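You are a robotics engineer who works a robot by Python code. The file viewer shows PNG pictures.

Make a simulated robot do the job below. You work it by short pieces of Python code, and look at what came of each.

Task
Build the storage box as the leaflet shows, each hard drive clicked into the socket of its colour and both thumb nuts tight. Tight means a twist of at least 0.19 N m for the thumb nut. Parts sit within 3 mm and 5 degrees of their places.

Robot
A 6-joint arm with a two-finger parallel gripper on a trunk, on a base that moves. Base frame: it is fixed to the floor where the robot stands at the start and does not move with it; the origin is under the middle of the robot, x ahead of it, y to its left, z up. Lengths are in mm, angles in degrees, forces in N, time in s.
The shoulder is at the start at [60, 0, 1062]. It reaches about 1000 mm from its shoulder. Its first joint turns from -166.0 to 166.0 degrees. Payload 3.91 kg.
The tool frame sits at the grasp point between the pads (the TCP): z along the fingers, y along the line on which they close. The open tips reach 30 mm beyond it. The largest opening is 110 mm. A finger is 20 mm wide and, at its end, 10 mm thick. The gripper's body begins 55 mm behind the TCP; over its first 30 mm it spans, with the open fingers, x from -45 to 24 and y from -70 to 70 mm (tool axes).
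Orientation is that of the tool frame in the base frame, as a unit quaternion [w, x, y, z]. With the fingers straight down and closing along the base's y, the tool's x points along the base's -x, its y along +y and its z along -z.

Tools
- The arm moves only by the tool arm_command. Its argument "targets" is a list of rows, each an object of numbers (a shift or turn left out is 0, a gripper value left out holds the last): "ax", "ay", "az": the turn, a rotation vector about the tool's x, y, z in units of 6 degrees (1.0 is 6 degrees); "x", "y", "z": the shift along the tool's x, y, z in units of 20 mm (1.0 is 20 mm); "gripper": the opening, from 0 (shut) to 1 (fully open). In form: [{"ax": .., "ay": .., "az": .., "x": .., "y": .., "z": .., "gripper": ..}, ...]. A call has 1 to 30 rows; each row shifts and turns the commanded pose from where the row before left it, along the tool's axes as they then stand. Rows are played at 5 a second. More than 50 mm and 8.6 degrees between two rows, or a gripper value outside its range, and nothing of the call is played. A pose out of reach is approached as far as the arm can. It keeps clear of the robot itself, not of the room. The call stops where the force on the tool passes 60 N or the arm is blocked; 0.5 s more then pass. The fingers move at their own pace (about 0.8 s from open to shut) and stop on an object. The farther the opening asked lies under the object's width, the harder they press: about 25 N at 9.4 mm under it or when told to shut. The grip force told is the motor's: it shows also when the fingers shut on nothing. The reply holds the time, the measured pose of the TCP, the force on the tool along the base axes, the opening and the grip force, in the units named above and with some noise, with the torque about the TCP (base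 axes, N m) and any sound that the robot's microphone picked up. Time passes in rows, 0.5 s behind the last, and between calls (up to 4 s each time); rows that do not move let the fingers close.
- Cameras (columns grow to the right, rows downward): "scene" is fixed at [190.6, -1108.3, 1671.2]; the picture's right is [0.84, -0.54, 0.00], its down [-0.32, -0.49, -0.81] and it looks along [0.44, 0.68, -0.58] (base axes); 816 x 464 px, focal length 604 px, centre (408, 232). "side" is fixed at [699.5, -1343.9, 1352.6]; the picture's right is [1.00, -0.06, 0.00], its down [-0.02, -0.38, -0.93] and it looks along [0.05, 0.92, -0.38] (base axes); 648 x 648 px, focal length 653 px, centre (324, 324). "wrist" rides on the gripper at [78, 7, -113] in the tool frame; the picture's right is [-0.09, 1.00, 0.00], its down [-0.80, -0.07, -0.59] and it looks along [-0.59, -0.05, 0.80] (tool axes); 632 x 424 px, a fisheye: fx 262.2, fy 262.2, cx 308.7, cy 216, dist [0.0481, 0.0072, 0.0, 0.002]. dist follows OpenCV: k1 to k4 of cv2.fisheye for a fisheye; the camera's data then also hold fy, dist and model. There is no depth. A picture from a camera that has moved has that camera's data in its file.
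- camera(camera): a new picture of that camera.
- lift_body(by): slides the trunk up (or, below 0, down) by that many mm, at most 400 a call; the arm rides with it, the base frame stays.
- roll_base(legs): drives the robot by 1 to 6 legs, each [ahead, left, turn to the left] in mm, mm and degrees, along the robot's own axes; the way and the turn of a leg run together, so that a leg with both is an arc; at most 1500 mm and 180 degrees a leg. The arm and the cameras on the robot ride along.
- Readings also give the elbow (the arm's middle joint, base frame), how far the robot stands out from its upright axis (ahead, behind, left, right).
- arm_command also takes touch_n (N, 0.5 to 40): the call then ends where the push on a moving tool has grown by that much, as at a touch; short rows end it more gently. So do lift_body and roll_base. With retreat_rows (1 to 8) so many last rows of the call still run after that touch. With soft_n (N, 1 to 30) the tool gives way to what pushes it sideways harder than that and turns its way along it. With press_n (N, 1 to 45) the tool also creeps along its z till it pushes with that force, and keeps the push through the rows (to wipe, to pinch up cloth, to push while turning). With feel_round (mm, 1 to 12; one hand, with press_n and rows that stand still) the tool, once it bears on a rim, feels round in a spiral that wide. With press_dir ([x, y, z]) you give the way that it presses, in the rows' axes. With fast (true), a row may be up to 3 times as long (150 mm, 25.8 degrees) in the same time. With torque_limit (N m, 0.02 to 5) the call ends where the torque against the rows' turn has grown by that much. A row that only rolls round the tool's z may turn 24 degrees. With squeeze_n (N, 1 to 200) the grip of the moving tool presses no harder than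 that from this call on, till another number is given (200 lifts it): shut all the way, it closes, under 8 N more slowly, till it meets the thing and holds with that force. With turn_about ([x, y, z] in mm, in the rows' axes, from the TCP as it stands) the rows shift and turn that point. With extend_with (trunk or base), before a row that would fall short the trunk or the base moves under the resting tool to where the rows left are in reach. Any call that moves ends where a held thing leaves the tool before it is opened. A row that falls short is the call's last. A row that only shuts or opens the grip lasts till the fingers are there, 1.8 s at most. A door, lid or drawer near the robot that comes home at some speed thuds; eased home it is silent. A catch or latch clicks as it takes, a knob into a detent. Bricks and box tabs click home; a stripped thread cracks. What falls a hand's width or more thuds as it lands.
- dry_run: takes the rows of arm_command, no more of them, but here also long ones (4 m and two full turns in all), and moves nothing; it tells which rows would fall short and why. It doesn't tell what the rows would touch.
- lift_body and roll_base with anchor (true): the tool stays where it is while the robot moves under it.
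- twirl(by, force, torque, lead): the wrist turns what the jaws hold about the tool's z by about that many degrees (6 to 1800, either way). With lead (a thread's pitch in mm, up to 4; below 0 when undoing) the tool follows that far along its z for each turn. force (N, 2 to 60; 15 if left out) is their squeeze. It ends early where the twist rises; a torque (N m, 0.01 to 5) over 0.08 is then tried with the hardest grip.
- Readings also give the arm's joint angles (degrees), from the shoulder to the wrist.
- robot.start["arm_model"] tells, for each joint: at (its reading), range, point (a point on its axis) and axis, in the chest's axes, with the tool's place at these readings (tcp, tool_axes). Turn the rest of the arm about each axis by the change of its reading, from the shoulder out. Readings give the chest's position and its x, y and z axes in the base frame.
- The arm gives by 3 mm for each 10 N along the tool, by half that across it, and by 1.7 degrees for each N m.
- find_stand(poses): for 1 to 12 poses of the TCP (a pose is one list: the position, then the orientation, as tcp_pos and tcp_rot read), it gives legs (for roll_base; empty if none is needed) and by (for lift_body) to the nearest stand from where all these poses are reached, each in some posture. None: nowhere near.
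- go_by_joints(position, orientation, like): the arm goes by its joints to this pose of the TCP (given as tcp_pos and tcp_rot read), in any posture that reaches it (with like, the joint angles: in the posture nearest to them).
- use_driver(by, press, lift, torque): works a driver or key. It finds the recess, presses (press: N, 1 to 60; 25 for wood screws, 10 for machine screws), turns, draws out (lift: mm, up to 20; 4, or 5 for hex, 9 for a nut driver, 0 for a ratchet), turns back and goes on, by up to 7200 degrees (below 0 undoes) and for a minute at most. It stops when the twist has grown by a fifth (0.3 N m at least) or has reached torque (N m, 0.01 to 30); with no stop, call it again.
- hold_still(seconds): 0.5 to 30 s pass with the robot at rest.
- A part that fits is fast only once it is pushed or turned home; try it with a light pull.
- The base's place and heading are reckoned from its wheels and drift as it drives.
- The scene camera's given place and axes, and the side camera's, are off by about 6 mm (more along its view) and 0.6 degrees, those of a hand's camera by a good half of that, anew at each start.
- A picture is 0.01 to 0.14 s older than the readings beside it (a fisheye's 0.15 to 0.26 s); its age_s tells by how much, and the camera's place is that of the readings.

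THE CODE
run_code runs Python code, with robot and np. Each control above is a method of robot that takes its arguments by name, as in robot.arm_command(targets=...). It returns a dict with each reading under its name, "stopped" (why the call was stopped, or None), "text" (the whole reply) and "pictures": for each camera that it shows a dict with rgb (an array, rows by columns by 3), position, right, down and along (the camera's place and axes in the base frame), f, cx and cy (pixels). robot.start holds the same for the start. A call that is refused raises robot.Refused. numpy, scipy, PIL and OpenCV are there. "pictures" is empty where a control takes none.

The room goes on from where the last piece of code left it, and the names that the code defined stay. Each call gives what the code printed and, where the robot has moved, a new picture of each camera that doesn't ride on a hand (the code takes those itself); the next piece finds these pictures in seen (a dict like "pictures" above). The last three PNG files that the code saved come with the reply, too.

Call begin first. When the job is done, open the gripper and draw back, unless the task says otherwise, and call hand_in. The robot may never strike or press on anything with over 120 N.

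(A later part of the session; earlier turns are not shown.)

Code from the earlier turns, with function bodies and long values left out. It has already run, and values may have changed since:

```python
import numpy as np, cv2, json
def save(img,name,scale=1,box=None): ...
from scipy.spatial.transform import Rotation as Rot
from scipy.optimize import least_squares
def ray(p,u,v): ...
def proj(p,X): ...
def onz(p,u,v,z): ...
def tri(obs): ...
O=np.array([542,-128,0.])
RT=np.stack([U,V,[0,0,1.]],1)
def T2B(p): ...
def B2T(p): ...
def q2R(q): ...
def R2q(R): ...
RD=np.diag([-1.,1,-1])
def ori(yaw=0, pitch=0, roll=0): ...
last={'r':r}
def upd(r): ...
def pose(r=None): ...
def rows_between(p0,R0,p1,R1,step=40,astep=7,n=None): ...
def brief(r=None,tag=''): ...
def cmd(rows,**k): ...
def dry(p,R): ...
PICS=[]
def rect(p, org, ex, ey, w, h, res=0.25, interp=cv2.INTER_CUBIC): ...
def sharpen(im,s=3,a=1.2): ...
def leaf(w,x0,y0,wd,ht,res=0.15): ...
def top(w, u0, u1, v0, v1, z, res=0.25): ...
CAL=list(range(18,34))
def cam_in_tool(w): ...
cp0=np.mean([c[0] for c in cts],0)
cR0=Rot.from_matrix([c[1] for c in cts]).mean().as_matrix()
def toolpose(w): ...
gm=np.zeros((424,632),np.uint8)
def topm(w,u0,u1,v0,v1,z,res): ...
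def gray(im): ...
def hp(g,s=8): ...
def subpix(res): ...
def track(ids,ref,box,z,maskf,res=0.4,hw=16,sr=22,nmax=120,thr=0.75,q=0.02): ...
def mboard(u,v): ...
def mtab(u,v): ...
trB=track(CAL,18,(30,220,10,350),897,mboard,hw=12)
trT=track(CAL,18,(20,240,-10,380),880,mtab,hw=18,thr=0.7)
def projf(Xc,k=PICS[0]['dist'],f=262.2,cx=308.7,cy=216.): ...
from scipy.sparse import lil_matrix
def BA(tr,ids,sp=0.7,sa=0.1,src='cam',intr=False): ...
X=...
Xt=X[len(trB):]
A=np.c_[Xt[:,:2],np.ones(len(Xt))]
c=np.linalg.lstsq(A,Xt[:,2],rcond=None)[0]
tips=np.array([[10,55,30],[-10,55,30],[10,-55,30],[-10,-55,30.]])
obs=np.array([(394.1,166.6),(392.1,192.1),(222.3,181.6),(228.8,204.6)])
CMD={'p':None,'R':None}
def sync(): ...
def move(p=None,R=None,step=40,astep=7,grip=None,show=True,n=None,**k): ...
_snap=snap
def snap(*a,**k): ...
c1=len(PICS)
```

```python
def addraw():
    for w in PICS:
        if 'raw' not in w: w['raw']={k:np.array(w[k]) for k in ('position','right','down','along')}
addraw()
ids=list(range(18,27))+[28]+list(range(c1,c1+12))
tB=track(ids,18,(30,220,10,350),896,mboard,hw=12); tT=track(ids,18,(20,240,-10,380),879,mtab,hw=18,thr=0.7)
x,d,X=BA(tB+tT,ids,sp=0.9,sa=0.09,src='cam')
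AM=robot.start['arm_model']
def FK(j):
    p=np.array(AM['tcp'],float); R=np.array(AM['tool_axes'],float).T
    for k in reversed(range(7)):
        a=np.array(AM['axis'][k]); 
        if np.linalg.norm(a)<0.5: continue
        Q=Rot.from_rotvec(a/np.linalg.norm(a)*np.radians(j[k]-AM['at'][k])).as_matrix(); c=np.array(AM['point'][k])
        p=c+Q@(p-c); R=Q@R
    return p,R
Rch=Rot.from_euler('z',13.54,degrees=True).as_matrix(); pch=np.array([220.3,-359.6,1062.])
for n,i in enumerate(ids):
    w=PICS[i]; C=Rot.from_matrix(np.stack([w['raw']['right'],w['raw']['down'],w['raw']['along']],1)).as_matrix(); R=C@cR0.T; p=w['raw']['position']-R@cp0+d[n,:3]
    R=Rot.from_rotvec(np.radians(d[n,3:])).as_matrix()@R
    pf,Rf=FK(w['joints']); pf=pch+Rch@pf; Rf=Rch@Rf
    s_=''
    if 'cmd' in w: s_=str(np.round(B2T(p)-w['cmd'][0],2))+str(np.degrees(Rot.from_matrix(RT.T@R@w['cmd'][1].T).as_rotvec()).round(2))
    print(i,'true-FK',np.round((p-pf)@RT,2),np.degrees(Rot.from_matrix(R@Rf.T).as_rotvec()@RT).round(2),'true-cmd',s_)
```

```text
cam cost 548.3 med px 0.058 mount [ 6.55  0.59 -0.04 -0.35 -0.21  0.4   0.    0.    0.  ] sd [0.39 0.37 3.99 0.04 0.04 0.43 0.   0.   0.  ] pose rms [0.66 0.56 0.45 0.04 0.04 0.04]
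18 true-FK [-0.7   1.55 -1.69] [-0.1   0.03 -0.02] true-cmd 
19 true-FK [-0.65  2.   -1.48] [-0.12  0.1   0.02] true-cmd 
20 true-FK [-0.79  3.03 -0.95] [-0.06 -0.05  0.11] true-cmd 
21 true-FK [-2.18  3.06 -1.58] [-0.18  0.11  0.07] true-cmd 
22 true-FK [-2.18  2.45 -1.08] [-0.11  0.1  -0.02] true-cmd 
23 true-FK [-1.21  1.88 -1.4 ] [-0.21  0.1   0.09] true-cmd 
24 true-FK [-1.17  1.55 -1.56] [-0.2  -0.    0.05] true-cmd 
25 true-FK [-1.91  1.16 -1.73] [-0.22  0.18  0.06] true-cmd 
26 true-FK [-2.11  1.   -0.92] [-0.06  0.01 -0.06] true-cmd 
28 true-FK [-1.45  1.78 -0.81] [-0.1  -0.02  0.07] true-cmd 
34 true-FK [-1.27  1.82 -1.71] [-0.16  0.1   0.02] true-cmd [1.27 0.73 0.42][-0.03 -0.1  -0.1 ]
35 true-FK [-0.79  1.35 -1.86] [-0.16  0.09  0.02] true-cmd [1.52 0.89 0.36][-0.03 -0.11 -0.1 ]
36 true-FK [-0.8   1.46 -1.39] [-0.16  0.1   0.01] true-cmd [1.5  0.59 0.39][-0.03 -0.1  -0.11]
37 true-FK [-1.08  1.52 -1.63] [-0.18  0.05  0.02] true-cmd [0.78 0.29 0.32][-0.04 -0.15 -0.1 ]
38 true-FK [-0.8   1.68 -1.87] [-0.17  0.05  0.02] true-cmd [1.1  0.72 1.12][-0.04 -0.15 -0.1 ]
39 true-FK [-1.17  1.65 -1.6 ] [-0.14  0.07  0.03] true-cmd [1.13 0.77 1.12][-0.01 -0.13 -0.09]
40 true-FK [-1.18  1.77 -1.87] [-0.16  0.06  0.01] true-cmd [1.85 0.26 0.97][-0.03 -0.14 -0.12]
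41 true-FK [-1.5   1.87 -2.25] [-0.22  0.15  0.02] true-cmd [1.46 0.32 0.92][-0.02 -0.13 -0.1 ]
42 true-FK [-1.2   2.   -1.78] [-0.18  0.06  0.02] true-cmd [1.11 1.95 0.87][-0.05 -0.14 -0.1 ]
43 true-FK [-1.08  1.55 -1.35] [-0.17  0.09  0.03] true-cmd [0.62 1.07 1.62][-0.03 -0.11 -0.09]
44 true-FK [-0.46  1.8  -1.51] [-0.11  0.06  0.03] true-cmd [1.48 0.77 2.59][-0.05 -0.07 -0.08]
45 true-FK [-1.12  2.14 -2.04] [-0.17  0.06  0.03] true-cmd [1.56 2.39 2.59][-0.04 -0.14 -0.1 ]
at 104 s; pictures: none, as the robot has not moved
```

```python
LOG=[]
for w in PICS:
    C=Rot.from_matrix(np.stack([w['raw']['right'],w['raw']['down'],w['raw']['along']],1)).as_matrix(); R=C@cR0.T
    LOG.append((list(w['joints']),w['raw']['position']-R@cp0,R)); LOG.append((list(w['joints']),np.array(w['tcp']),q2R(w['q'])))
JI=[0,1,3,4,5,6]
def skew(a): return np.array([[0,-a[2],a[1]],[a[2],0,-a[0]],[-a[1],a[0],0]])
def FKfull(j):
    # returns nominal pose in base frame and design matrix (6 x nparam) for small model errors
    Q=Rch.copy(); t=pch.copy(); frames=[]
    for k in JI:
        a=np.array(AM['axis'][k]);a=a/np.linalg.norm(a); c=np.array(AM['point'][k])
        frames.append((Q.copy(),t+Q@c,Q@a))
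        q=Rot.from_rotvec(a*np.radians(j[k]-AM['at'][k])).as_matrix()
        t=t+Q@(c-q@c); Q=Q@q
    p=t+Q@np.array(AM['tcp']); R=Q@Rot.from_matrix(np.array(AM['tool_axes']).T).as_matrix()
    frames.append((Q.copy(),p,None))
    cols=[];sd=[]
    for n,(Qk,c,a) in enumerate(frames):
        for e in Qk.T: cols.append(np.r_[e,0,0,0]); sd.append(2.5 if n in(0,6) else 0.7)
        for e in Qk.T: cols.append(np.r_[np.cross(e,p-c),e]); sd.append(np.radians(0.25 if n in (0,6) else 0.08))
    # sag: tilt growing with the outreach of elbow, wrist
    for n in (0,1,2):
        c=frames[n][1]
        for m in (frames[2][1],frames[4][1]):
            tq=np.cross(m-c,[0,0,-1.])/500
            if n==0: c=np.array([pch[0],pch[1],200.])
            cols.append(np.r_[np.cross(tq,p-c),tq]); sd.append(np.radians(0.1))
    return p,R,np.array(cols).T,np.array(sd)
KIN={}
def fitkin():
    A=[];b=[]
    W=np.r_[[1/0.75]*3,[1/np.radians(0.09)]*3]
    for j,p,R in LOG:
        pf,Rf,J,sd=FKfull(j); A.append(J*W[:,None]); b.append(np.r_[p-pf,Rot.from_matrix(R@Rf.T).as_rotvec()]*W)
    A=np.vstack(A);b=np.concatenate(b)
    KIN['x']=np.linalg.solve(A.T@A+np.diag(1/sd**2),A.T@b)
    e=((b-A@KIN['x']).reshape(-1,6))/W; print('kin fit n',len(LOG),'rms',e[:,:3].std(0),np.degrees(e[:,3:].std(0)))
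def FKc(j):
    p,R,J,sd=FKfull(j); d=J@KIN['x']; return p+d[:3],Rot.from_rotvec(d[3:]).as_matrix()@R
fitkin()
def upd(r):
    if 'tcp_pos' in r:
        if r['joint angles']!=last['r']['joint angles'] and np.linalg.norm(r['wrist_force'])<3: LOG.append((list(r['joint angles']),np.array(r['tcp_pos']),q2R(r['tcp_rot'])))
        last['r']=r
    return r
def pose(r=None):
    r=r or last['r']; p,R=FKc(r['joint angles']); return B2T(p),RT.T@R
for n,i in enumerate(ids):
    w=PICS[i]; C=Rot.from_matrix(np.stack([w['raw']['right'],w['raw']['down'],w['raw']['along']],1)).as_matrix(); R=C@cR0.T; p=w['raw']['position']-R@cp0+d[n,:3]
    R=Rot.from_rotvec(np.radians(d[n,3:])).as_matrix()@R
    pf,Rf=FKc(w['joints'])
    print(i,np.round((p-pf)@RT,2),np.degrees(Rot.from_matrix(R@Rf.T).as_rotvec()@RT).round(2))
for p in [(150,150,1000),(151,150,1000),(152,150,1000),(152,150,1000),(152,150,1000),(155,150,1000),(155,155,980),(130,120,1000),(130,120,1000),(130,120,1000),(100,200,1050),(100,200,1050),(100,200,1050)]:
    sync(); move(p,ori(0),show=False); pm,Rm=pose(); print(p,np.round(pm-p,2),np.degrees(Rot.from_matrix(Rm@ori(0).T).as_rotvec()).round(2),last['r']['joint angles'])
```

```text
kin fit n 92 rms [0.69 0.6  0.68] [0.06 0.07 0.06]
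18 [ 0.1  -0.3   0.15] [ 0.05 -0.07 -0.04]
19 [0.33 0.15 0.19] [ 0.03  0.01 -0.01]
20 [0.12 0.75 0.98] [ 0.11 -0.13  0.09]
21 [-0.91  0.55  0.38] [-0.01  0.05  0.04]
22 [-0.61 -0.01  0.59] [ 0.05  0.06 -0.04]
23 [-0.32 -0.14  0.18] [-0.06  0.02  0.06]
24 [-0.12 -0.04  0.  ] [-0.07 -0.09  0.03]
25 [-0.43 -0.35 -0.32] [-0.1   0.1   0.04]
26 [-0.27 -0.7   0.38] [ 0.06 -0.04 -0.08]
28 [-0.   -0.01  0.69] [ 0.02 -0.1   0.04]
34 [-0.42 -0.03  0.08] [-0.01  0.01 -0.  ]
35 [ 0.07 -0.5  -0.07] [-0.01 -0.   -0.  ]
36 [ 0.05 -0.39  0.41] [-0.01  0.   -0.01]
37 [-0.23 -0.33  0.17] [-0.02 -0.04 -0.01]
38 [ 0.04 -0.18 -0.06] [-0.02 -0.04 -0.  ]
39 [-0.33 -0.22  0.22] [ 0.01 -0.02  0.  ]
40 [-0.34 -0.08 -0.03] [-0.01 -0.04 -0.02]
41 [-0.64  0.06 -0.38] [-0.06  0.05  0.  ]
42 [-0.34  0.15  0.01] [-0.03 -0.03 -0.  ]
43 [-0.14 -0.31  0.37] [-0.01  0.    0.  ]
44 [0.46 0.02 0.09] [ 0.03 -0.03  0.01]
45 [-0.26  0.28 -0.26] [-0.02 -0.04  0.  ]
(150, 150, 1000) [-0.12 -0.75 -0.34] [-0.02 -0.11 -0.1 ] [-40.1, 41.3, 0.0, 76.5, -0.1, 62.0, 40.0]
(151, 150, 1000) [ 0.05  0.23 -1.13] [-0.15  0.05  0.2 ] [-40.1, 41.6, 0.0, 76.1, -0.1, 62.3, 39.7]
(152, 150, 1000) [-0.39  0.69 -0.61] [-0.08 -0.03  0.2 ] [-40.1, 41.6, 0.0, 76.0, -0.1, 62.3, 39.7]
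(152, 150, 1000) [ 0.47 -1.07  0.86] [-0.15  0.05 -0.3 ] [-39.9, 41.5, 0.0, 75.9, -0.1, 62.6, 40.0]
(152, 150, 1000) [-0.33  0.75 -0.69] [ 0.11 -0.26  0.2 ] [-40.1, 41.5, 0.0, 76.2, -0.1, 61.9, 39.7]
(155, 150, 1000) [-0.15 -1.17  0.1 ] [ 0.25  0.12 -0.18] [-39.6, 41.7, 0.0, 75.6, 0.3, 62.5, 39.4]
(155, 155, 980) [ 0.04 -0.24  0.45] [ 0.18  0.07 -0.14] [-40.1, 43.6, 0.0, 75.9, 0.2, 60.3, 39.9]
(130, 120, 1000) [-1.19  0.08  1.7 ] [-0.41 -0.04  0.46] [-39.2, 37.7, 0.0, 82.7, -0.4, 59.7, 38.7]
(130, 120, 1000) [ 0.8  -0.53 -0.18] [ 0.18  0.05 -0.15] [-38.8, 37.9, 0.0, 82.6, 0.2, 59.3, 38.6]
(130, 120, 1000) [0.45 1.48 0.31] [ 0.25 -0.03 -0.05] [-39.0, 37.9, 0.0, 82.5, 0.2, 59.3, 38.7]
(100, 200, 1050) [ 1.06  0.16 -2.22] [-0.26 -0.25 -0.09] [-47.7, 36.9, 0.0, 75.3, -0.4, 67.7, 47.7]
(100, 200, 1050) [-1.11 -0.64 -0.61] [ 0.04  0.22 -0.12] [-47.6, 36.6, 0.0, 75.4, 0.2, 68.0, 47.4]
(100, 200, 1050) [0.01 0.57 0.1 ] [ 0.11  0.16 -0.12] [-47.6, 36.7, 0.0, 75.1, 0.2, 68.1, 47.4]
at 113 s; pictures: scene, side
```

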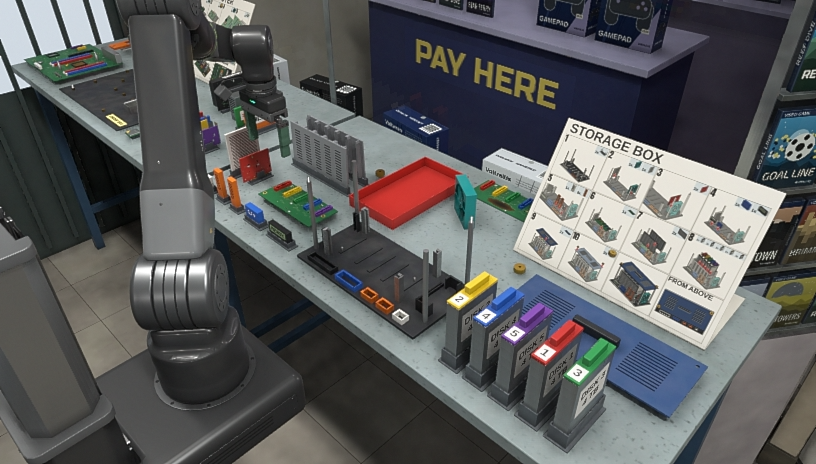

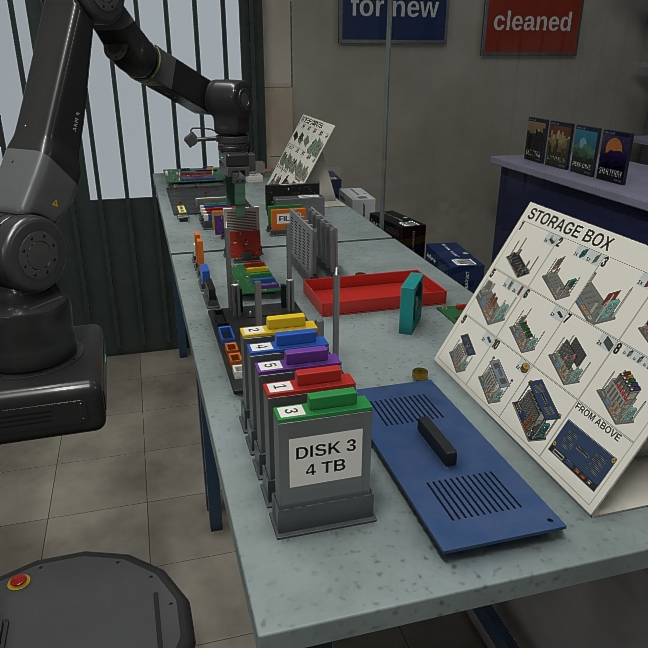

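```python
MOUNT={'x':np.array([6,0.5,-6,-0.35,-0.21,0.4])}
def mount():
    m=MOUNT['x']; return cp0+m[:3],Rot.from_rotvec(np.radians(m[3:6])).as_matrix()@cR0
def fix(w):
    if 'raw' not in w:
        w['raw']={k:np.array(w[k]) for k in ('position','right','down','along')}
        C=Rot.from_matrix(np.stack([w['raw']['right'],w['raw']['down'],w['raw']['along']],1)).as_matrix(); R=C@cR0.T
        if np.linalg.norm(last['r']['wrist_force'])<3: LOG.append((list(w['joints']),w['raw']['position']-R@cp0,R))
    p,R=FKc(w['joints']); cp,cR=mount()
    if 'adj' in w: p=p+w['adj'][:3]; R=Rot.from_rotvec(np.radians(w['adj'][3:])).as_matrix()@R
    C=R@cR; w['position']=p+R@cp; w['right'],w['down'],w['along']=C.T.copy(); w['tp']=B2T(p); w['tR']=RT.T@R
def move(p=None,R=None,step=40,astep=7,grip=None,show=True,n=None,gain=0.2,**k):
    p0,R0=CMD['p'],CMD['R']
    p1=p0 if p is None else np.asarray(p,float); R1=R0 if R is None else R
    rows=rows_between(p0,R0,p1,R1,step,astep,n)
    if grip is not None: rows[0]['gripper']=grip/110.
    for i in range(0,len(rows),30):
        r=cmd(rows[i:i+30],**k)
        if r['stopped']: break
    if r['stopped']: sync()
    else:
        pm,Rm=pose(); rv=Rot.from_matrix(Rm@R1.T).as_rotvec()
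        if np.linalg.norm(pm-p1)>5 or np.linalg.norm(rv)>0.03: print('!! off by',np.round(pm-p1,1),np.degrees(rv).round(1)); 
        CMD['p'],CMD['R']=p1+gain*(pm-p1),Rot.from_rotvec(gain*rv).as_matrix()@R1
    if show or r['stopped']: brief(r)
    return r
sync()
c2=len(PICS)
views=[([130,150,1010],0,10,0),([120,150,1010],0,25,0),([110,150,1010],0,40,0),([150,150,1000],0,30,0),([150,150,1030],0,-15,0),([130,130,1030],0,0,-25),([130,170,1030],0,0,25),([110,200,1020],90,0,0),([110,200,1020],90,20,0),([110,160,1030],0,0,0),([110,110,1020],-90,0,0),([110,110,1020],-90,25,0),([110,150,1030],-45,10,0),([130,150,1010],0,0,0)]
for p,y,pt,ro in views:
    r=move(p,ori(y,pt,ro),show=False)
    if r['stopped']: break
    w=snap(quiet=True); print(w['id'],np.round(w['tp']-p,1),w['joints'])
```

```text
46 [2.2 0.2 0.2] [-44.0, 36.4, 0.0, 85.6, -9.0, 51.2, 48.7]
47 [ 0.6  0.1 -0.1] [-48.2, 33.2, 0.0, 99.2, -33.7, 34.8, 73.7]
48 [-0.6 -0.2  0.6] [-48.2, 32.6, 0.0, 111.4, -78.3, 29.2, 116.6]
49 [ 0.1 -0.1  0.1] [-45.8, 36.1, 0.0, 99.7, -45.6, 30.0, 82.9]
50 [ 0.6 -0.3  0.2] [-36.7, 44.6, 0.0, 64.3, 8.8, 83.1, 34.2]
51 [ 0.9 -0.3  0.4] [-46.2, 43.6, 0.0, 73.4, -17.4, 82.0, 51.1]
52 [-0.7  0.3  0.1] [-35.0, 34.4, 0.0, 81.5, 25.9, 52.1, 20.9]
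53 [-0.1  0.8  0.9] [-46.9, 39.5, 0.0, 75.7, -0.1, 64.5, -43.1]
54 [-0.2  0.1  0.2] [-40.8, 35.6, 0.0, 81.3, 19.5, 51.4, -60.3]
55 [ 0.2 -0.2  0.1] [-43.8, 36.1, 0.0, 79.9, -0.1, 63.8, 43.4]
56 [-1.2 -0.4  0.4] [-39.6, 33.8, 0.0, 85.7, -0.1, 60.5, 129.4]
57 [-0.8 -0.9 -0.2] [-46.2, 41.0, 0.0, 80.1, -17.3, 77.7, 142.6]
58 [ 0.1  0.8 -0.3] [-47.0, 35.6, 0.0, 83.7, -11.7, 61.5, 97.3]
59 [ 0.6  0.  -0.6] [-41.4, 38.9, 0.0, 78.9, 0.2, 62.1, 41.1]
at 145 s; pictures: scene, side
```

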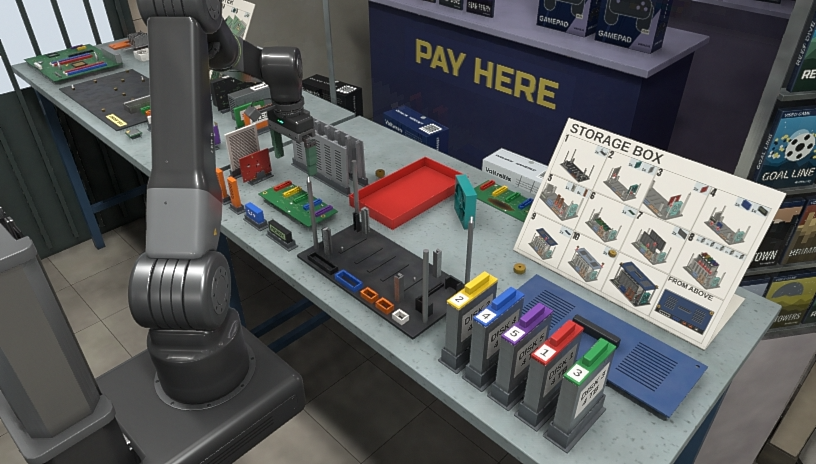

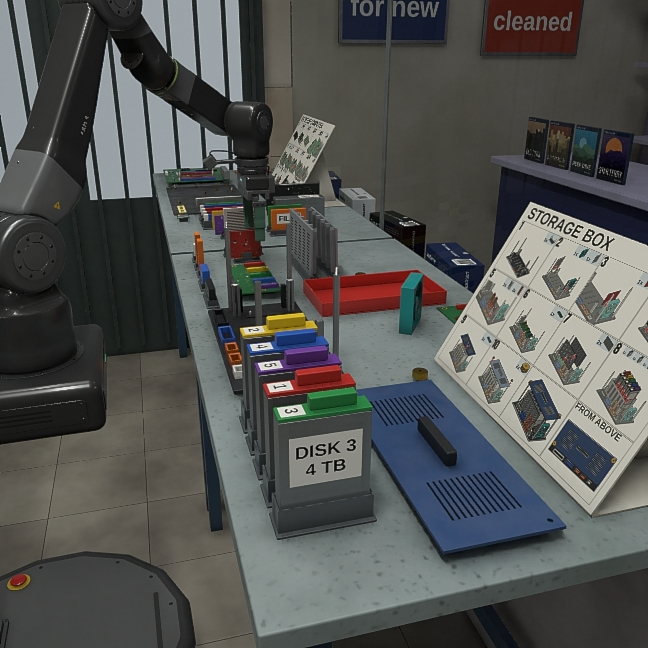

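```python
fitkin()
def BA(tr,ids,sp=0.3,sa=0.04,fixmount=False,intr=False):
    ix={i:n for n,i in enumerate(ids)}
    PR=[FKc(PICS[i]['joints']) for i in ids]
    P0=np.array([a for a,b in PR]);R0=np.array([b for a,b in PR])
    oi=np.array([ix[o[0]] for t in tr for o in t[1]]); oj=np.array([j for j,t in enumerate(tr) for o in t[1]]); uv=np.array([o[1:] for t in tr for o in t[1]])
    n=len(ids);m=len(tr)
    x0=np.r_[MOUNT['x'],np.zeros(3+6*n),np.concatenate([t[0] for t in tr])]
    def f(x):
        cp=cp0+x[:3]; cR=Rot.from_rotvec(np.radians(x[3:6])).as_matrix()@cR0
        d=x[9:9+6*n].reshape(n,6); X=x[9+6*n:].reshape(m,3)
        R=Rot.from_rotvec(np.radians(d[:,3:])).as_matrix()@R0; p=P0+d[:,:3]
        C=R@cR; c=p+R@cp
        Xc=np.einsum('nij,ni->nj',C[oi],X[oj]-c[oi])
        e=(projf(Xc,f=262.2+x[6],cx=308.7+x[7],cy=216+x[8])-uv).ravel()/0.15
        e=np.sign(e)*np.sqrt(2*np.log1p(e**2/2))
        pr=(x[:6]-MOUNT['x'])/0.001 if fixmount else x[:6]/[6,6,6,.6,.6,.6]
        return np.r_[e,(d/[sp,sp,sp,sa,sa,sa]).ravel(),pr,x[6:9]/(3 if intr else 0.001)]
    Sp=lil_matrix((2*len(oi)+6*n+9,len(x0)),dtype=int)
    for k in range(len(oi)):
        Sp[2*k:2*k+2,:9]=1; Sp[2*k:2*k+2,9+6*oi[k]:15+6*oi[k]]=1; Sp[2*k:2*k+2,9+6*n+3*oj[k]:12+6*n+3*oj[k]]=1
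    for k in range(6*n): Sp[2*len(oi)+k,9+k]=1
    for k in range(9): Sp[2*len(oi)+6*n+k,k]=1
    from scipy.optimize._numdiff import approx_derivative,group_columns
    grp=group_columns(Sp); x=x0.copy(); lam=1e-4; c=np.sum(f(x)**2)
    for it in range(40):
        J=approx_derivative(f,x,sparsity=(Sp,grp),abs_step=1e-5,method='2-point'); H=(J.T@J).toarray(); g=J.T@f(x)
        while True:
            dx=-np.linalg.solve(H+lam*np.diag(np.diag(H))*1e-2,g); c2_=np.sum(f(x+dx)**2)
            if c2_<=c or lam>1e6: break
            lam*=10
        x=x+dx; lam/=5
        if c-c2_<0.01: break
        c=c2_
    cov=np.linalg.inv(H); e=f(x)[:2*len(oi)]*0.15
    print('cost',round(c/2,1),'nobs',len(oi),'med px',np.median(abs(e)).round(3),'mount',x[:9],'sd',np.sqrt(np.diag(cov))[:9],'pose rms',np.std(x[9:9+6*n].reshape(n,6),0))
    return x,x[9:9+6*n].reshape(n,6),B2T(x[9+6*n:].reshape(m,3))
ids=list(range(18,34))+[34,41,44]+list(range(c2,len(PICS)))
zb,zt=894,875
for it in range(2):
    for w in PICS: fix(w)
    tB=track(ids,18,(30,220,10,350),zb,mboard,hw=12,sr=14); tT=track(ids,18,(20,240,-10,380),zt,mtab,hw=18,sr=14,thr=0.75)
    x,d,X=BA(tB+tT,ids); MOUNT['x']=x[:6].copy(); zb,zt=np.median(X[:len(tB),2]),np.median(X[len(tB):,2]); print(zb,zt)
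for i,dd in zip(ids,d): print(i,dd,sum(o[0]==i for t in tB+tT for o in t[1]))
x,d,X=BA(tB+tT,ids,intr=True)
```

```text
kin fit n 147 rms [0.68 0.63 0.67] [0.07 0.08 0.06]
cost 1848.1 nobs 2715 med px 0.061 mount [ 6.    0.53 -5.13 -0.36 -0.28  0.23  0.   -0.   -0.  ] sd [0.12 0.09 0.34 0.01 0.02 0.05 0.   0.   0.  ] pose rms [0.3  0.31 0.29 0.03 0.02 0.04]
880.3439621238266 861.1764113894354
cost 2085.7 nobs 2433 med px 0.064 mount [ 6.14  0.44 -4.72 -0.37 -0.3   0.22  0.   -0.   -0.  ] sd [0.13 0.1  0.33 0.02 0.02 0.04 0.   0.   0.  ] pose rms [0.35 0.4  0.31 0.03 0.02 0.04]
879.823197814426 860.7889592717969
18 [ 0.05  0.08  0.18  0.02 -0.01 -0.05] 97
19 [ 0.31  0.38  0.15  0.04 -0.   -0.01] 84
20 [ 0.14  0.76  0.78  0.06 -0.02  0.09] 79
21 [-0.66 -0.01  0.13 -0.02  0.03  0.03] 59
22 [-0.13 -0.1   0.23  0.02  0.   -0.04] 59
23 [-0.25 -0.2  -0.23 -0.04  0.03  0.03] 93
24 [-0.02  0.34 -0.01 -0.02 -0.02  0.01] 76
25 [-0.34 -0.06 -0.19  0.    0.02  0.01] 55
26 [ 0.26  0.02  0.31  0.03 -0.03 -0.12] 53
27 [-0.12  0.31 -0.21  0.02 -0.    0.01] 53
28 [ 0.17  0.4   0.36  0.02 -0.03  0.01] 65
29 [ 0.14 -0.55 -0.14 -0.02  0.   -0.03] 75
30 [ 0.86 -1.39 -0.97 -0.07 -0.04 -0.05] 62
31 [-0.29  0.21 -0.04  0.01  0.02  0.02] 87
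32 [-0.01  0.01 -0.34 -0.04  0.01  0.01] 87
33 [ 0.17  0.06 -0.33 -0.06 -0.01  0.05] 87
34 [-0.44  0.07  0.08 -0.01  0.02 -0.  ] 90
41 [-0.67  0.03 -0.26 -0.05  0.05 -0.  ] 90
44 [ 0.51  0.53  0.    0.03 -0.02 -0.01] 89
46 [ 0.02 -0.63 -0.42 -0.03  0.01 -0.03] 93
47 [-0.23 -0.16 -0.01 -0.    0.01  0.02] 68
48 [ 0.65 -0.48 -0.1  -0.02 -0.01  0.03] 54
49 [-0.12 -0.54  0.04  0.04  0.01 -0.02] 55
50 [-0.45  0.23 -0.25 -0.01  0.02 -0.02] 84
51 [ 0.27  0.44 -0.01  0.04 -0.03  0.07] 86
52 [ 0.43  0.15  0.65  0.06 -0.03 -0.02] 89
53 [-0.38 -0.08 -0.13 -0.   -0.    0.05] 68
54 [-0.05 -0.1   0.1  -0.02  0.02 -0.03] 50
55 [ 0.31 -0.16  0.19  0.01 -0.02 -0.05] 83
56 [-0.01 -0.36  0.22 -0.03 -0.02 -0.04] 58
57 [-0.06  0.38  0.08 -0.01  0.    0.04] 40
58 [-0.31  0.04  0.09  0.04  0.03  0.02] 76
59 [ 0.25  0.42  0.05  0.   -0.01 -0.01] 89
cost 2132.8 nobs 2433 med px 0.064 mount [ 6.3   0.4  -4.86 -0.33 -0.25  0.24  0.32 -0.29 -0.18] sd [0.15 0.11 0.4  0.05 0.06 0.05 0.28 0.31 0.4 ] pose rms [0.35 0.4  0.31 0.03 0.02 0.04]
at 145 s; pictures: none, as the robot has not moved
```

```python
x,d,X=BA(tB+tT,ids); MOUNT['x']=x[:6].copy()
for w in PICS: fix(w)
move([130,150,1130],ori(0),show=False)
move([215,-180,1130],ori(0),show=False)
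move([215,-180,1000],ori(0))
w=snap('a.png')
move([215,-180,925],ori(0))
w=snap()
r=move([215,-180,885],ori(0),step=2,touch_n=2.5)
print(r['text'])
move([215,-180,960],ori(0))
```

```text
cost 2134.5 nobs 2433 med px 0.064 mount [ 6.14  0.44 -4.73 -0.37 -0.3   0.22  0.   -0.   -0.  ] sd [0.13 0.1  0.33 0.02 0.02 0.04 0.   0.   0.  ] pose rms [0.35 0.4  0.31 0.03 0.02 0.04]
 t=151 p [ 217.7 -181.   999.9] ypr [-0.1 -0.1  0.2] F [ 0.3  0.9 -0.7] M [0.   0.02 0.04] w 109.9 gf 0.1 | stop: None ["joints allow a turn about the tool's z of: [160.0, -170.0]"]
pic 60 cam T [ 132.9 -173.8 1117.2]
 t=153 p [ 216.7 -180.2  924.9] ypr [ 0.  -0.1  0.1] F [ 0.1 -0.1 -0.6] M [-0.02 -0.    0.  ] w 109.9 gf 0.0 | stop: None ["joints allow a turn about the tool's z of: [160.0, -170.0]"]
pic 61 cam T [ 131.9 -173.1 1042.3]
 t=158 p [ 215.5 -179.4  890.2] ypr [-0.1 -0.1  0.1] F [0.  0.2 0.1] M [ 0.02 -0.   -0.01] w 109.9 gf 0.1 | stop: stopped in row 20: the force on the tool changed by as much as was asked; the commanded pose now lies on the row's line, as far along as the tool got ["joints allow a turn about the tool's z of: [160.0, -170.0]", "stopped in row 20: the force on the tool changed by as much as was asked; the commanded pose now lies on the row's line, as far along as the tool got"]
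clock: 157.7
tcp_pos: [794.4, -250.9, 890.9]
tcp_rot: [-0.001, -0.12, 0.993, 0.002]
wrist_force: [0.0, 0.2, 0.1]
torque: [0.02, 0.0, -0.01]
grip_width: 109.9
gripper_force: 0.1
joint angles: [-4.0, 49.3, 0.0, 84.1, 0.2, 46.6, 3.7]
elbow: [557.5, -257.3, 1378.5]
joints allow a turn about the tool's z of: [160.0, -170.0]
trunk travel left (down, up): [-477.0, 63.0]
robot x, y, heading: [217.7, -358.6, 13.5]
stands out: [630.0, 280.0, 280.0, 280.0]
chest position: [220.1, -359.7, 1062.1]
chest axes: [[0.9722, 0.2342, -0.0015], [-0.2342, 0.9722, -0.0001], [0.0014, 0.0004, 1.0]]
stopped in row 20: the force on the tool changed by as much as was asked; the commanded pose now lies on the row's line, as far along as the tool got
 t=158 p [ 215.8 -177.8  959.9] ypr [-0.   0.2 -0.2] F [ 0.7  0.7 -0.3] M [ 0.01 -0.02  0.02] w 109.9 gf 0.0 | stop: None ["joints allow a turn about the tool's z of: [160.0, -170.0]"]
at 158 s; pictures: scene, side, a.png
```

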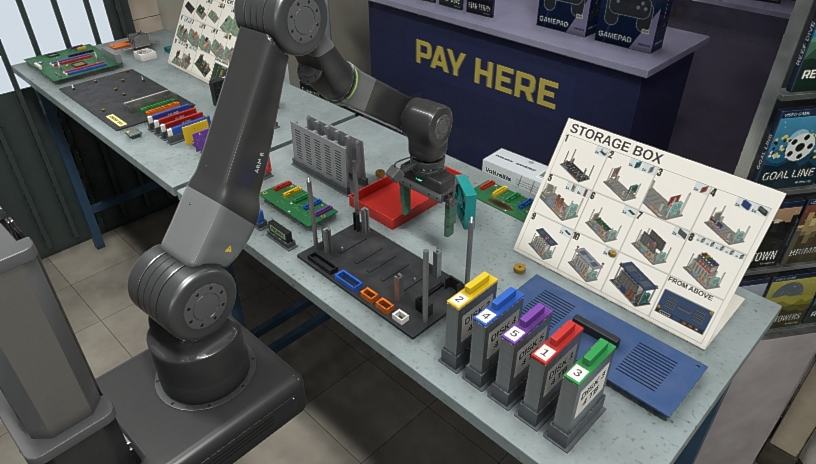

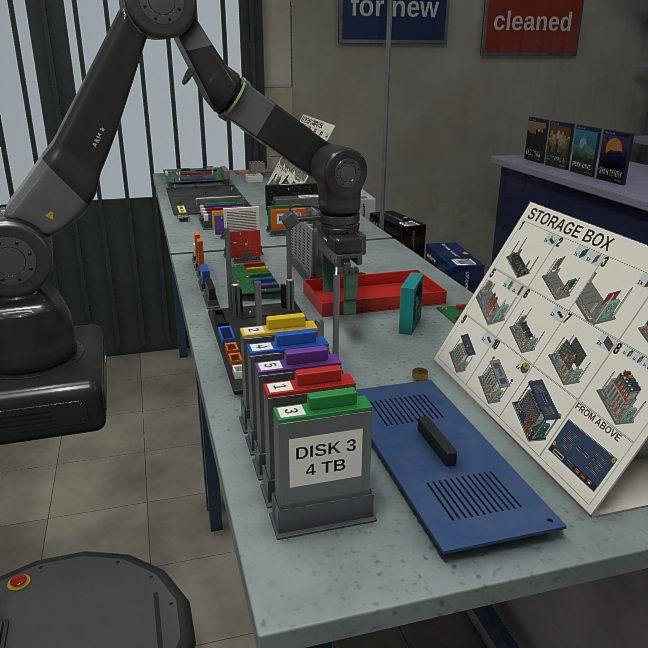

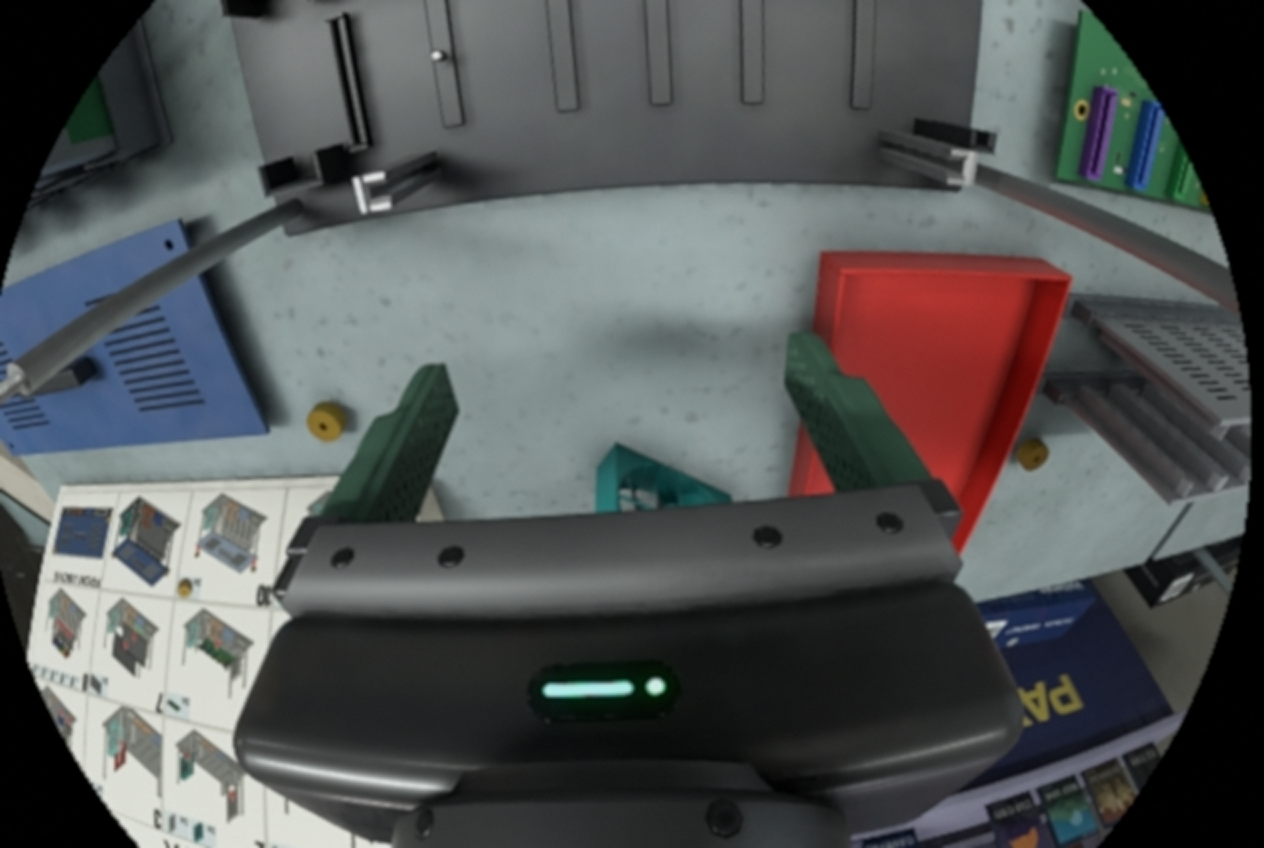

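```python
_brief=brief
def brief(r=None,tag=''):
    r=r or last['r']; p,R=pose(r); e=Rot.from_matrix(R@RD.T).as_euler('ZYX',degrees=True)
    F=np.array(r.get('mean force',r['wrist_force']))@RT; M=np.array(r['torque'])@RT
    skip=('clock','tcp_pos','tcp_rot','wrist_force','mean force','torque','grip_width','gripper_force','joint angles','elbow','trunk travel left (down, up)','robot x, y, heading','stands out','chest position','chest axes',"joints allow a turn about the tool's z of")
    extra=[l for l in r['text'].split('\n') if l.split(':')[0] not in skip]
    extra=[l.replace("the force on the tool changed by as much as was asked; the commanded pose now lies on the row's line, as far along as the tool got",'TOUCH') for l in extra]
    print(tag,'t=%.0f'%r['clock'],'p',np.round(p,1),'ypr',np.round([e[0],-e[1],e[2]],1),'F',np.round(F,1),'M',np.round(M,2),'w',r['grip_width'],'gf',r['gripper_force'],extra if extra else '')
move([215,-180,1005],ori(0),show=False)
c3=len(PICS)
for p,y,pt in [([170,-170,970],0,0),([100,-170,970],0,0),([90,-170,1005],0,0),([100,-240,1005],0,0),([160,-240,1005],0,0),([160,-100,1005],0,0),([100,-100,1005],0,0),([100,-170,1005],0,0),([100,-230,1000],90,0),([100,-170,1005],0,0),([100,-110,1000],-90,0),([100,-170,1005],0,0)]:
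    r=move(p,ori(y,pt),show=False)
    if r['stopped']: break
    if p!=[100,-170,1005]: snap()
save(top(PICS[c3],-20,200,-350,10,866,0.25),'a.png')
save(PICS[c3+7],'b.png',3,(100,0,532,260))
save(PICS[c3+8],'c.png',3,(100,0,532,260))
```

```text
pic 62 cam T [  83.6 -161.8 1087. ]
pic 63 cam T [  13.2 -164.3 1085.6]
pic 64 cam T [   3.3 -162.5 1122.1]
pic 65 cam T [  16.1 -231.6 1121.3]
pic 66 cam T [  77.6 -232.8 1121.2]
pic 67 cam T [  72.9  -92.3 1123.2]
pic 68 cam T [  12.3  -94.2 1124.1]
pic 69 cam T [  94.4 -315.3 1117. ]
pic 70 cam T [ 107.   -23.8 1116.2]
at 186 s; pictures: scene, side, a.png, b.png, c.png
```

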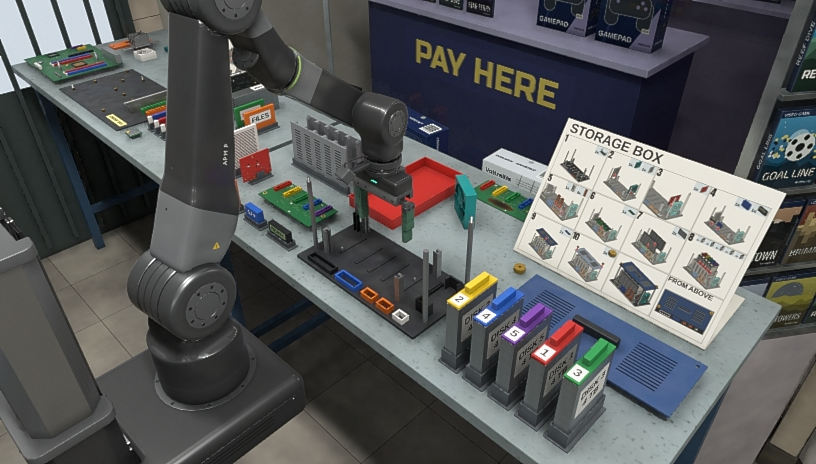

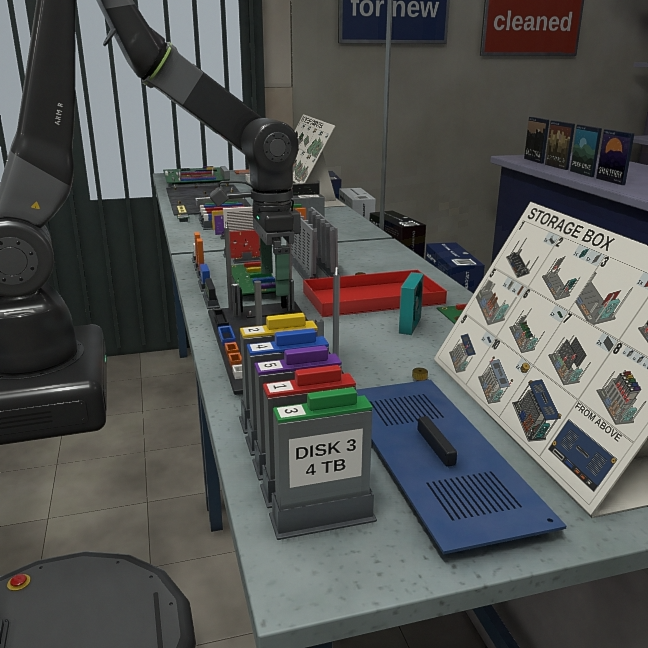

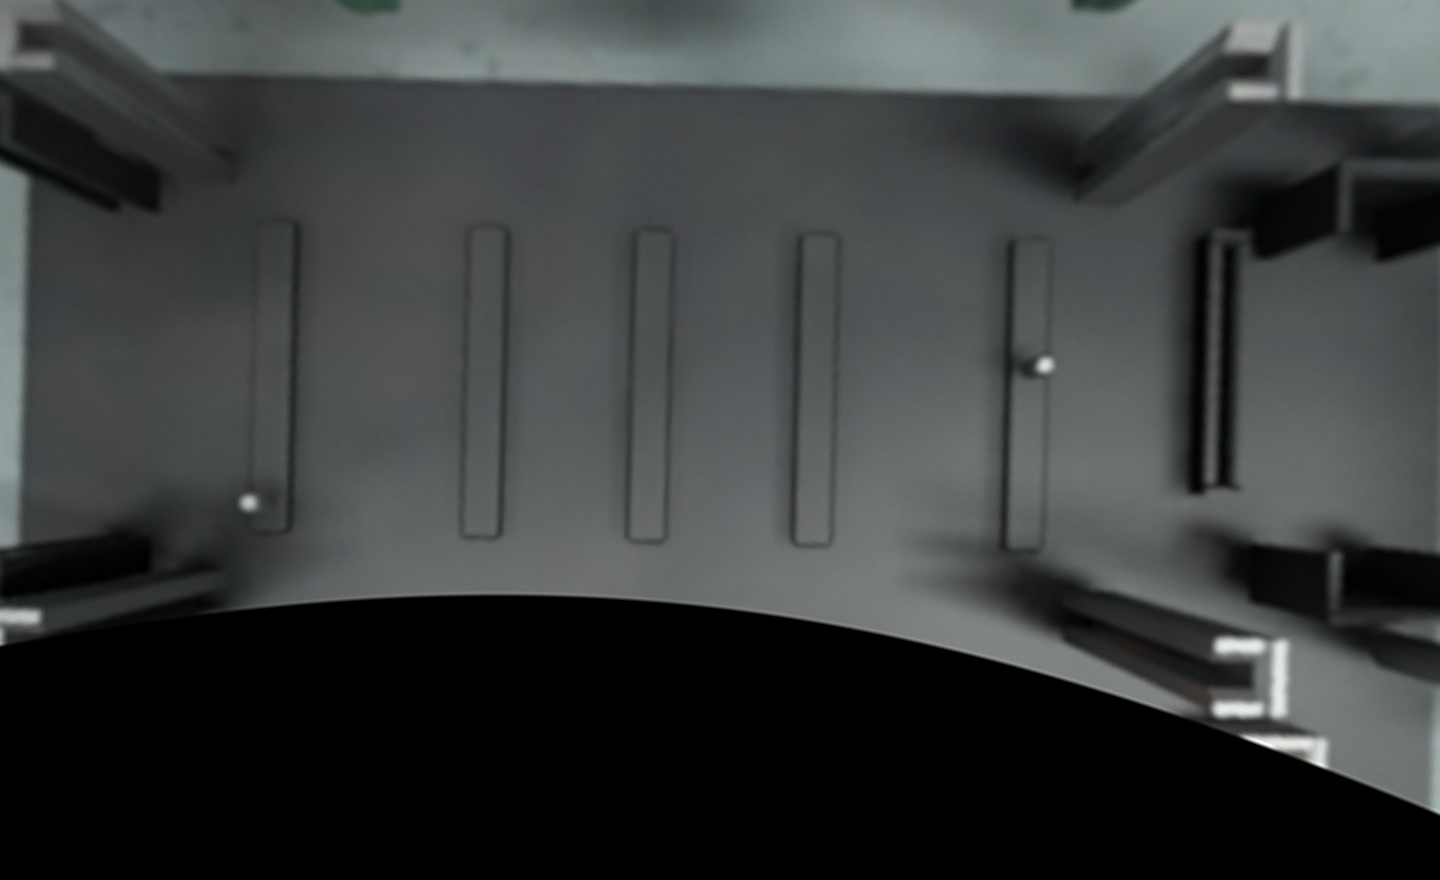

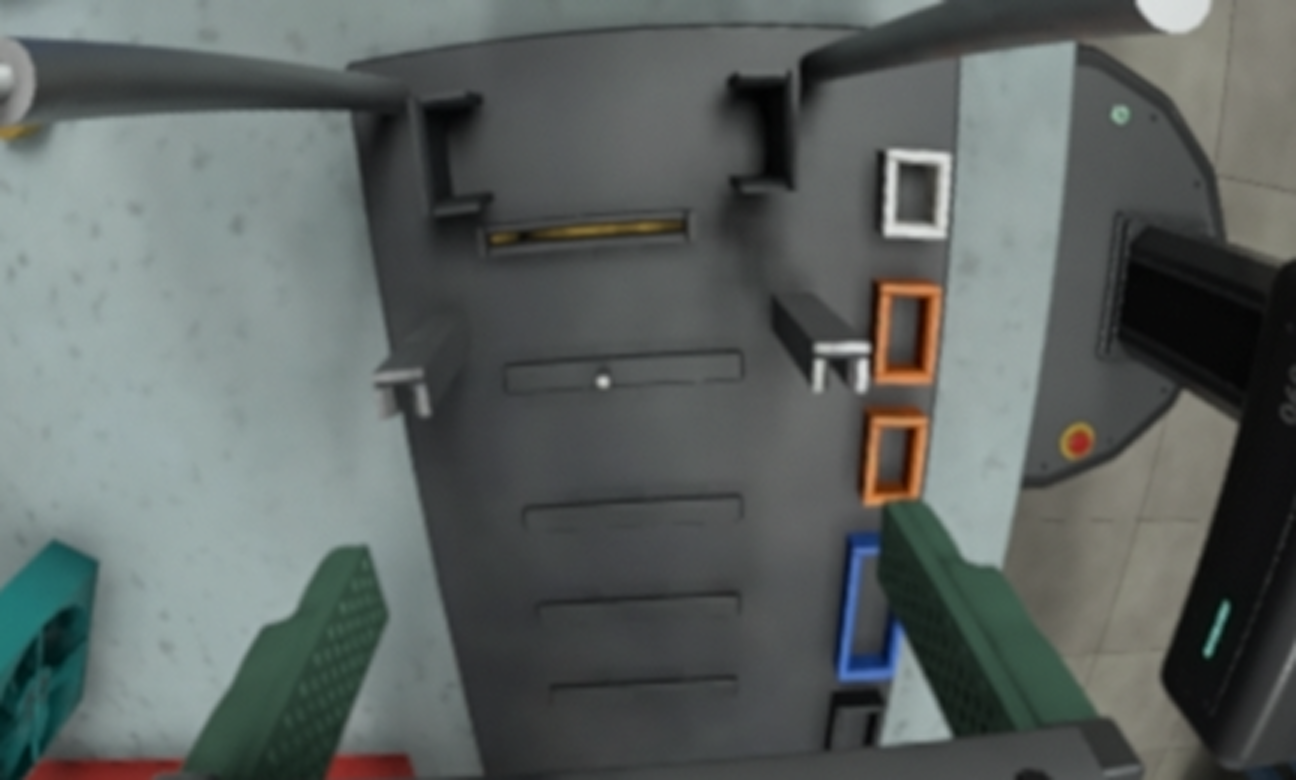

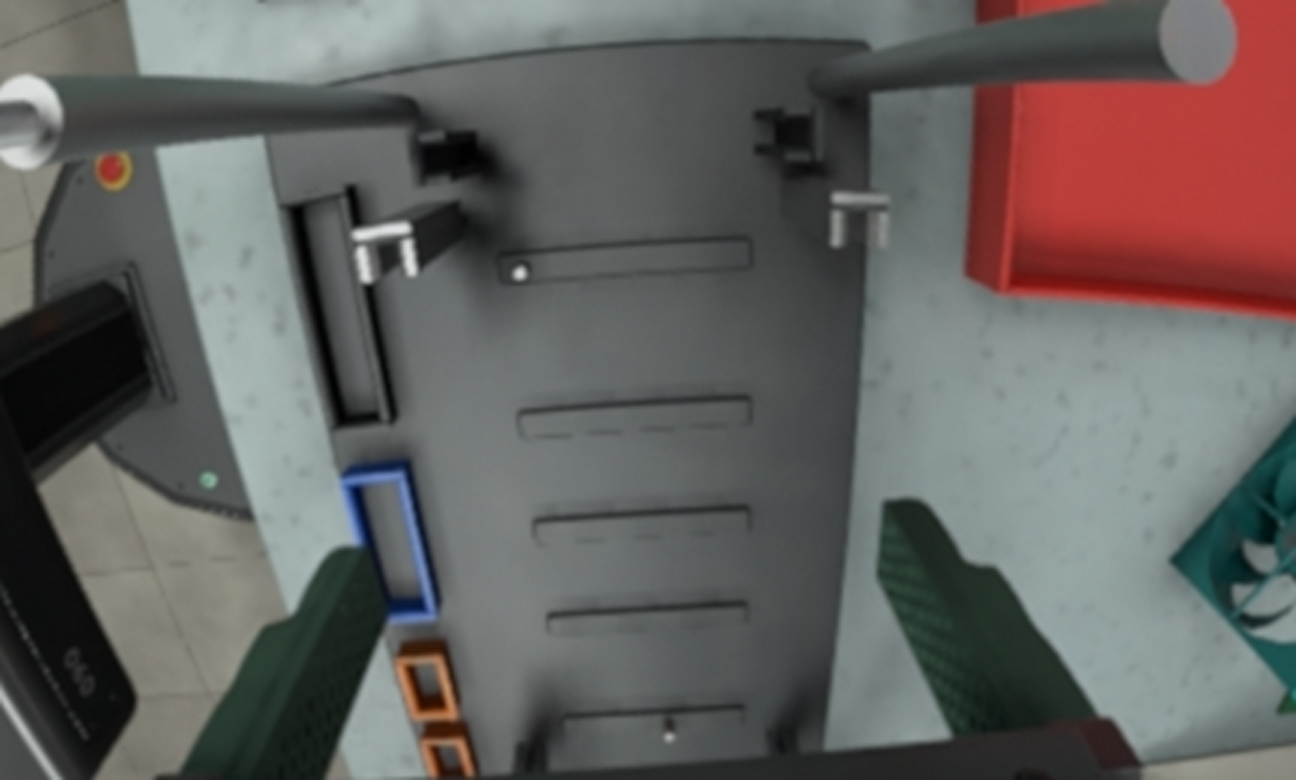

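```python
from scipy.ndimage import map_coordinates
def samp(img,uv):
    return np.stack([map_coordinates(img[...,c],[uv[...,1],uv[...,0]],order=3,mode='nearest',prefilter=False) for c in range(img.shape[2])],-1)
def TB(X): return O+np.asarray(X,float)@RT.T
def edgefit(model,x0,ids,free=None,srs=(4,2.5,1.5),ds=1.5,chan=None,usemask=True,minG=3,show=True,prior=None,pol=False):
    # model(x,w)-> list of (A,B) segments in T frame; with pol, the bright side is left of A->B as seen from above
    x=np.array(x0,float); free=list(range(len(x))) if free is None else free
    IM={}
    for i in ids:
        im=PICS[i]['rgb'].astype(np.float32); IM[i]=im if chan is None else chan(im)[...,None]
    for sr in srs:
        obs=[]
        for i in ids:
            w=PICS[i]
            for k,sg in enumerate(model(x,w)):
                if sg is None: continue
                A,B=np.array(sg[0],float),np.array(sg[1],float); L=np.linalg.norm(B-A); n=max(2,int(L/ds)); ts=(np.arange(n)+.5)/n
                P=A+ts[:,None]*(B-A); uv=proj(w,TB(P)); t2=proj(w,TB(P+(B-A)/L*0.1))-uv; t2/=np.linalg.norm(t2,axis=1)[:,None]; nn=np.c_[-t2[:,1],t2[:,0]]
                ok=(uv[:,0]>4)&(uv[:,0]<627)&(uv[:,1]>4)&(uv[:,1]<419)
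                if usemask: ok&=gm[np.clip(uv[:,1].astype(int),0,423),np.clip(uv[:,0].astype(int),0,631)]>0
                if not ok.any(): continue
                ss=np.arange(-sr-0.5,sr+0.51,0.125); pr=samp(IM[i],uv[:,None]+ss[None,:,None]*nn[:,None])
                pr=cv2.blur(pr,(1,3)).reshape(pr.shape)
                dg=pr[:,8:]-pr[:,:-8]; sc=ss[4:-4]
                g=np.linalg.norm(dg,axis=-1) if not pol else -dg.mean(-1)*(sg[2] if len(sg)>2 else 1)
                m=g.argmax(1); ok&=(m>0)&(m<g.shape[1]-1)&(g.max(1)>minG)
                if ok.any(): obs.append((i,k,ts[ok],uv[ok]+sc[m[ok],None]*nn[ok],nn[ok]))
        def f(z):
            xx=x.copy(); xx[free]=z; S={i:model(xx,PICS[i]) for i in ids}; e=[]
            for i,k,ts,q,nn in obs:
                if S[i][k] is None: e.append(np.zeros(len(ts))); continue
                A,B=np.array(S[i][k][0],float),np.array(S[i][k][1],float); e.append(((proj(PICS[i],TB(A+ts[:,None]*(B-A)))-q)*nn).sum(1))
            e.append((z-np.array(x0,float)[free])*0.01)
            return np.concatenate(e)
        so=least_squares(f,x[free],loss='cauchy',f_scale=0.3); x[free]=so.x
    if show: print('fit',np.round(x,2),'n',len(so.fun),'med',np.median(abs(so.fun)).round(2))
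    return x
def rect_segs(cu,cv,hu,hv,yaw,z,trim=0.8):
    c,s_=np.cos(np.radians(yaw)),np.sin(np.radians(yaw)); f=lambda a,b:np.array([cu+c*a-s_*b,cv+s_*a+c*b,z])
    return [(f(-hu,hv-trim),f(-hu,-hv+trim)),(f(-hu+trim,-hv),f(hu-trim,-hv)),(f(hu,-hv+trim),f(hu,hv-trim)),(f(hu-trim,hv),f(-hu+trim,hv))]
def box_segs(cu,cv,hu,hv,yaw,z0,z1):
    a=rect_segs(cu,cv,hu,hv,yaw,z0,0); b=rect_segs(cu,cv,hu,hv,yaw,z1,0); return a+b+[(p[0],q[0]) for p,q in zip(a,b)]
def overlay(w,segs,box=None,scale=4,gamma=1.0,col=(255,0,255),pad=14):
    pts=[proj(w,TB(np.linspace(np.array(s_[0],float),np.array(s_[1],float),12))) for s_ in segs if s_ is not None]
    H,W=w['rgb'].shape[:2]
    if box is None:
        al=np.vstack(pts); box=(max(0,int(al[:,0].min())-pad),max(0,int(al[:,1].min())-pad),min(W,int(al[:,0].max())+pad),min(H,int(al[:,1].max())+pad))
    im=w['rgb'][box[1]:box[3],box[0]:box[2]]
    im=cv2.resize(((im/255.)**gamma*255).astype(np.uint8),None,fx=scale,fy=scale,interpolation=cv2.INTER_CUBIC)
    for q in pts: cv2.polylines(im,[np.round((((q-box[:2])+0.5)*scale-0.5)*16).astype(np.int32)],False,col,1,cv2.LINE_AA,4)
    return im
def tile(ims,nx=None):
    nx=nx or len(ims); H=max(i.shape[0] for i in ims)+4; W=max(i.shape[1] for i in ims)+4; ny=-(-len(ims)//nx)
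    o=np.zeros((H*ny,W*nx,3),np.uint8)
    for k,i in enumerate(ims): o[k//nx*H:k//nx*H+i.shape[0],k%nx*W:k%nx*W+i.shape[1]]=i
    return o
plate=lambda x,w:rect_segs(*x,trim=3)
xp=edgefit(plate,[87,-171,89,176,-1.2,866],[11,12,13,60,62,63,64,65,66,67,68,69,70],srs=(6,4,2,1.5),minG=10)
save(tile([overlay(PICS[i],plate(xp,0),(0,0,632,260),2) for i in (12,63)],1),'a.png')
```

```text
fit [  87.48 -172.05   90.17  175.57   -1.44  868.23] n 6375 med 0.25
at 186 s; pictures: a.png
```

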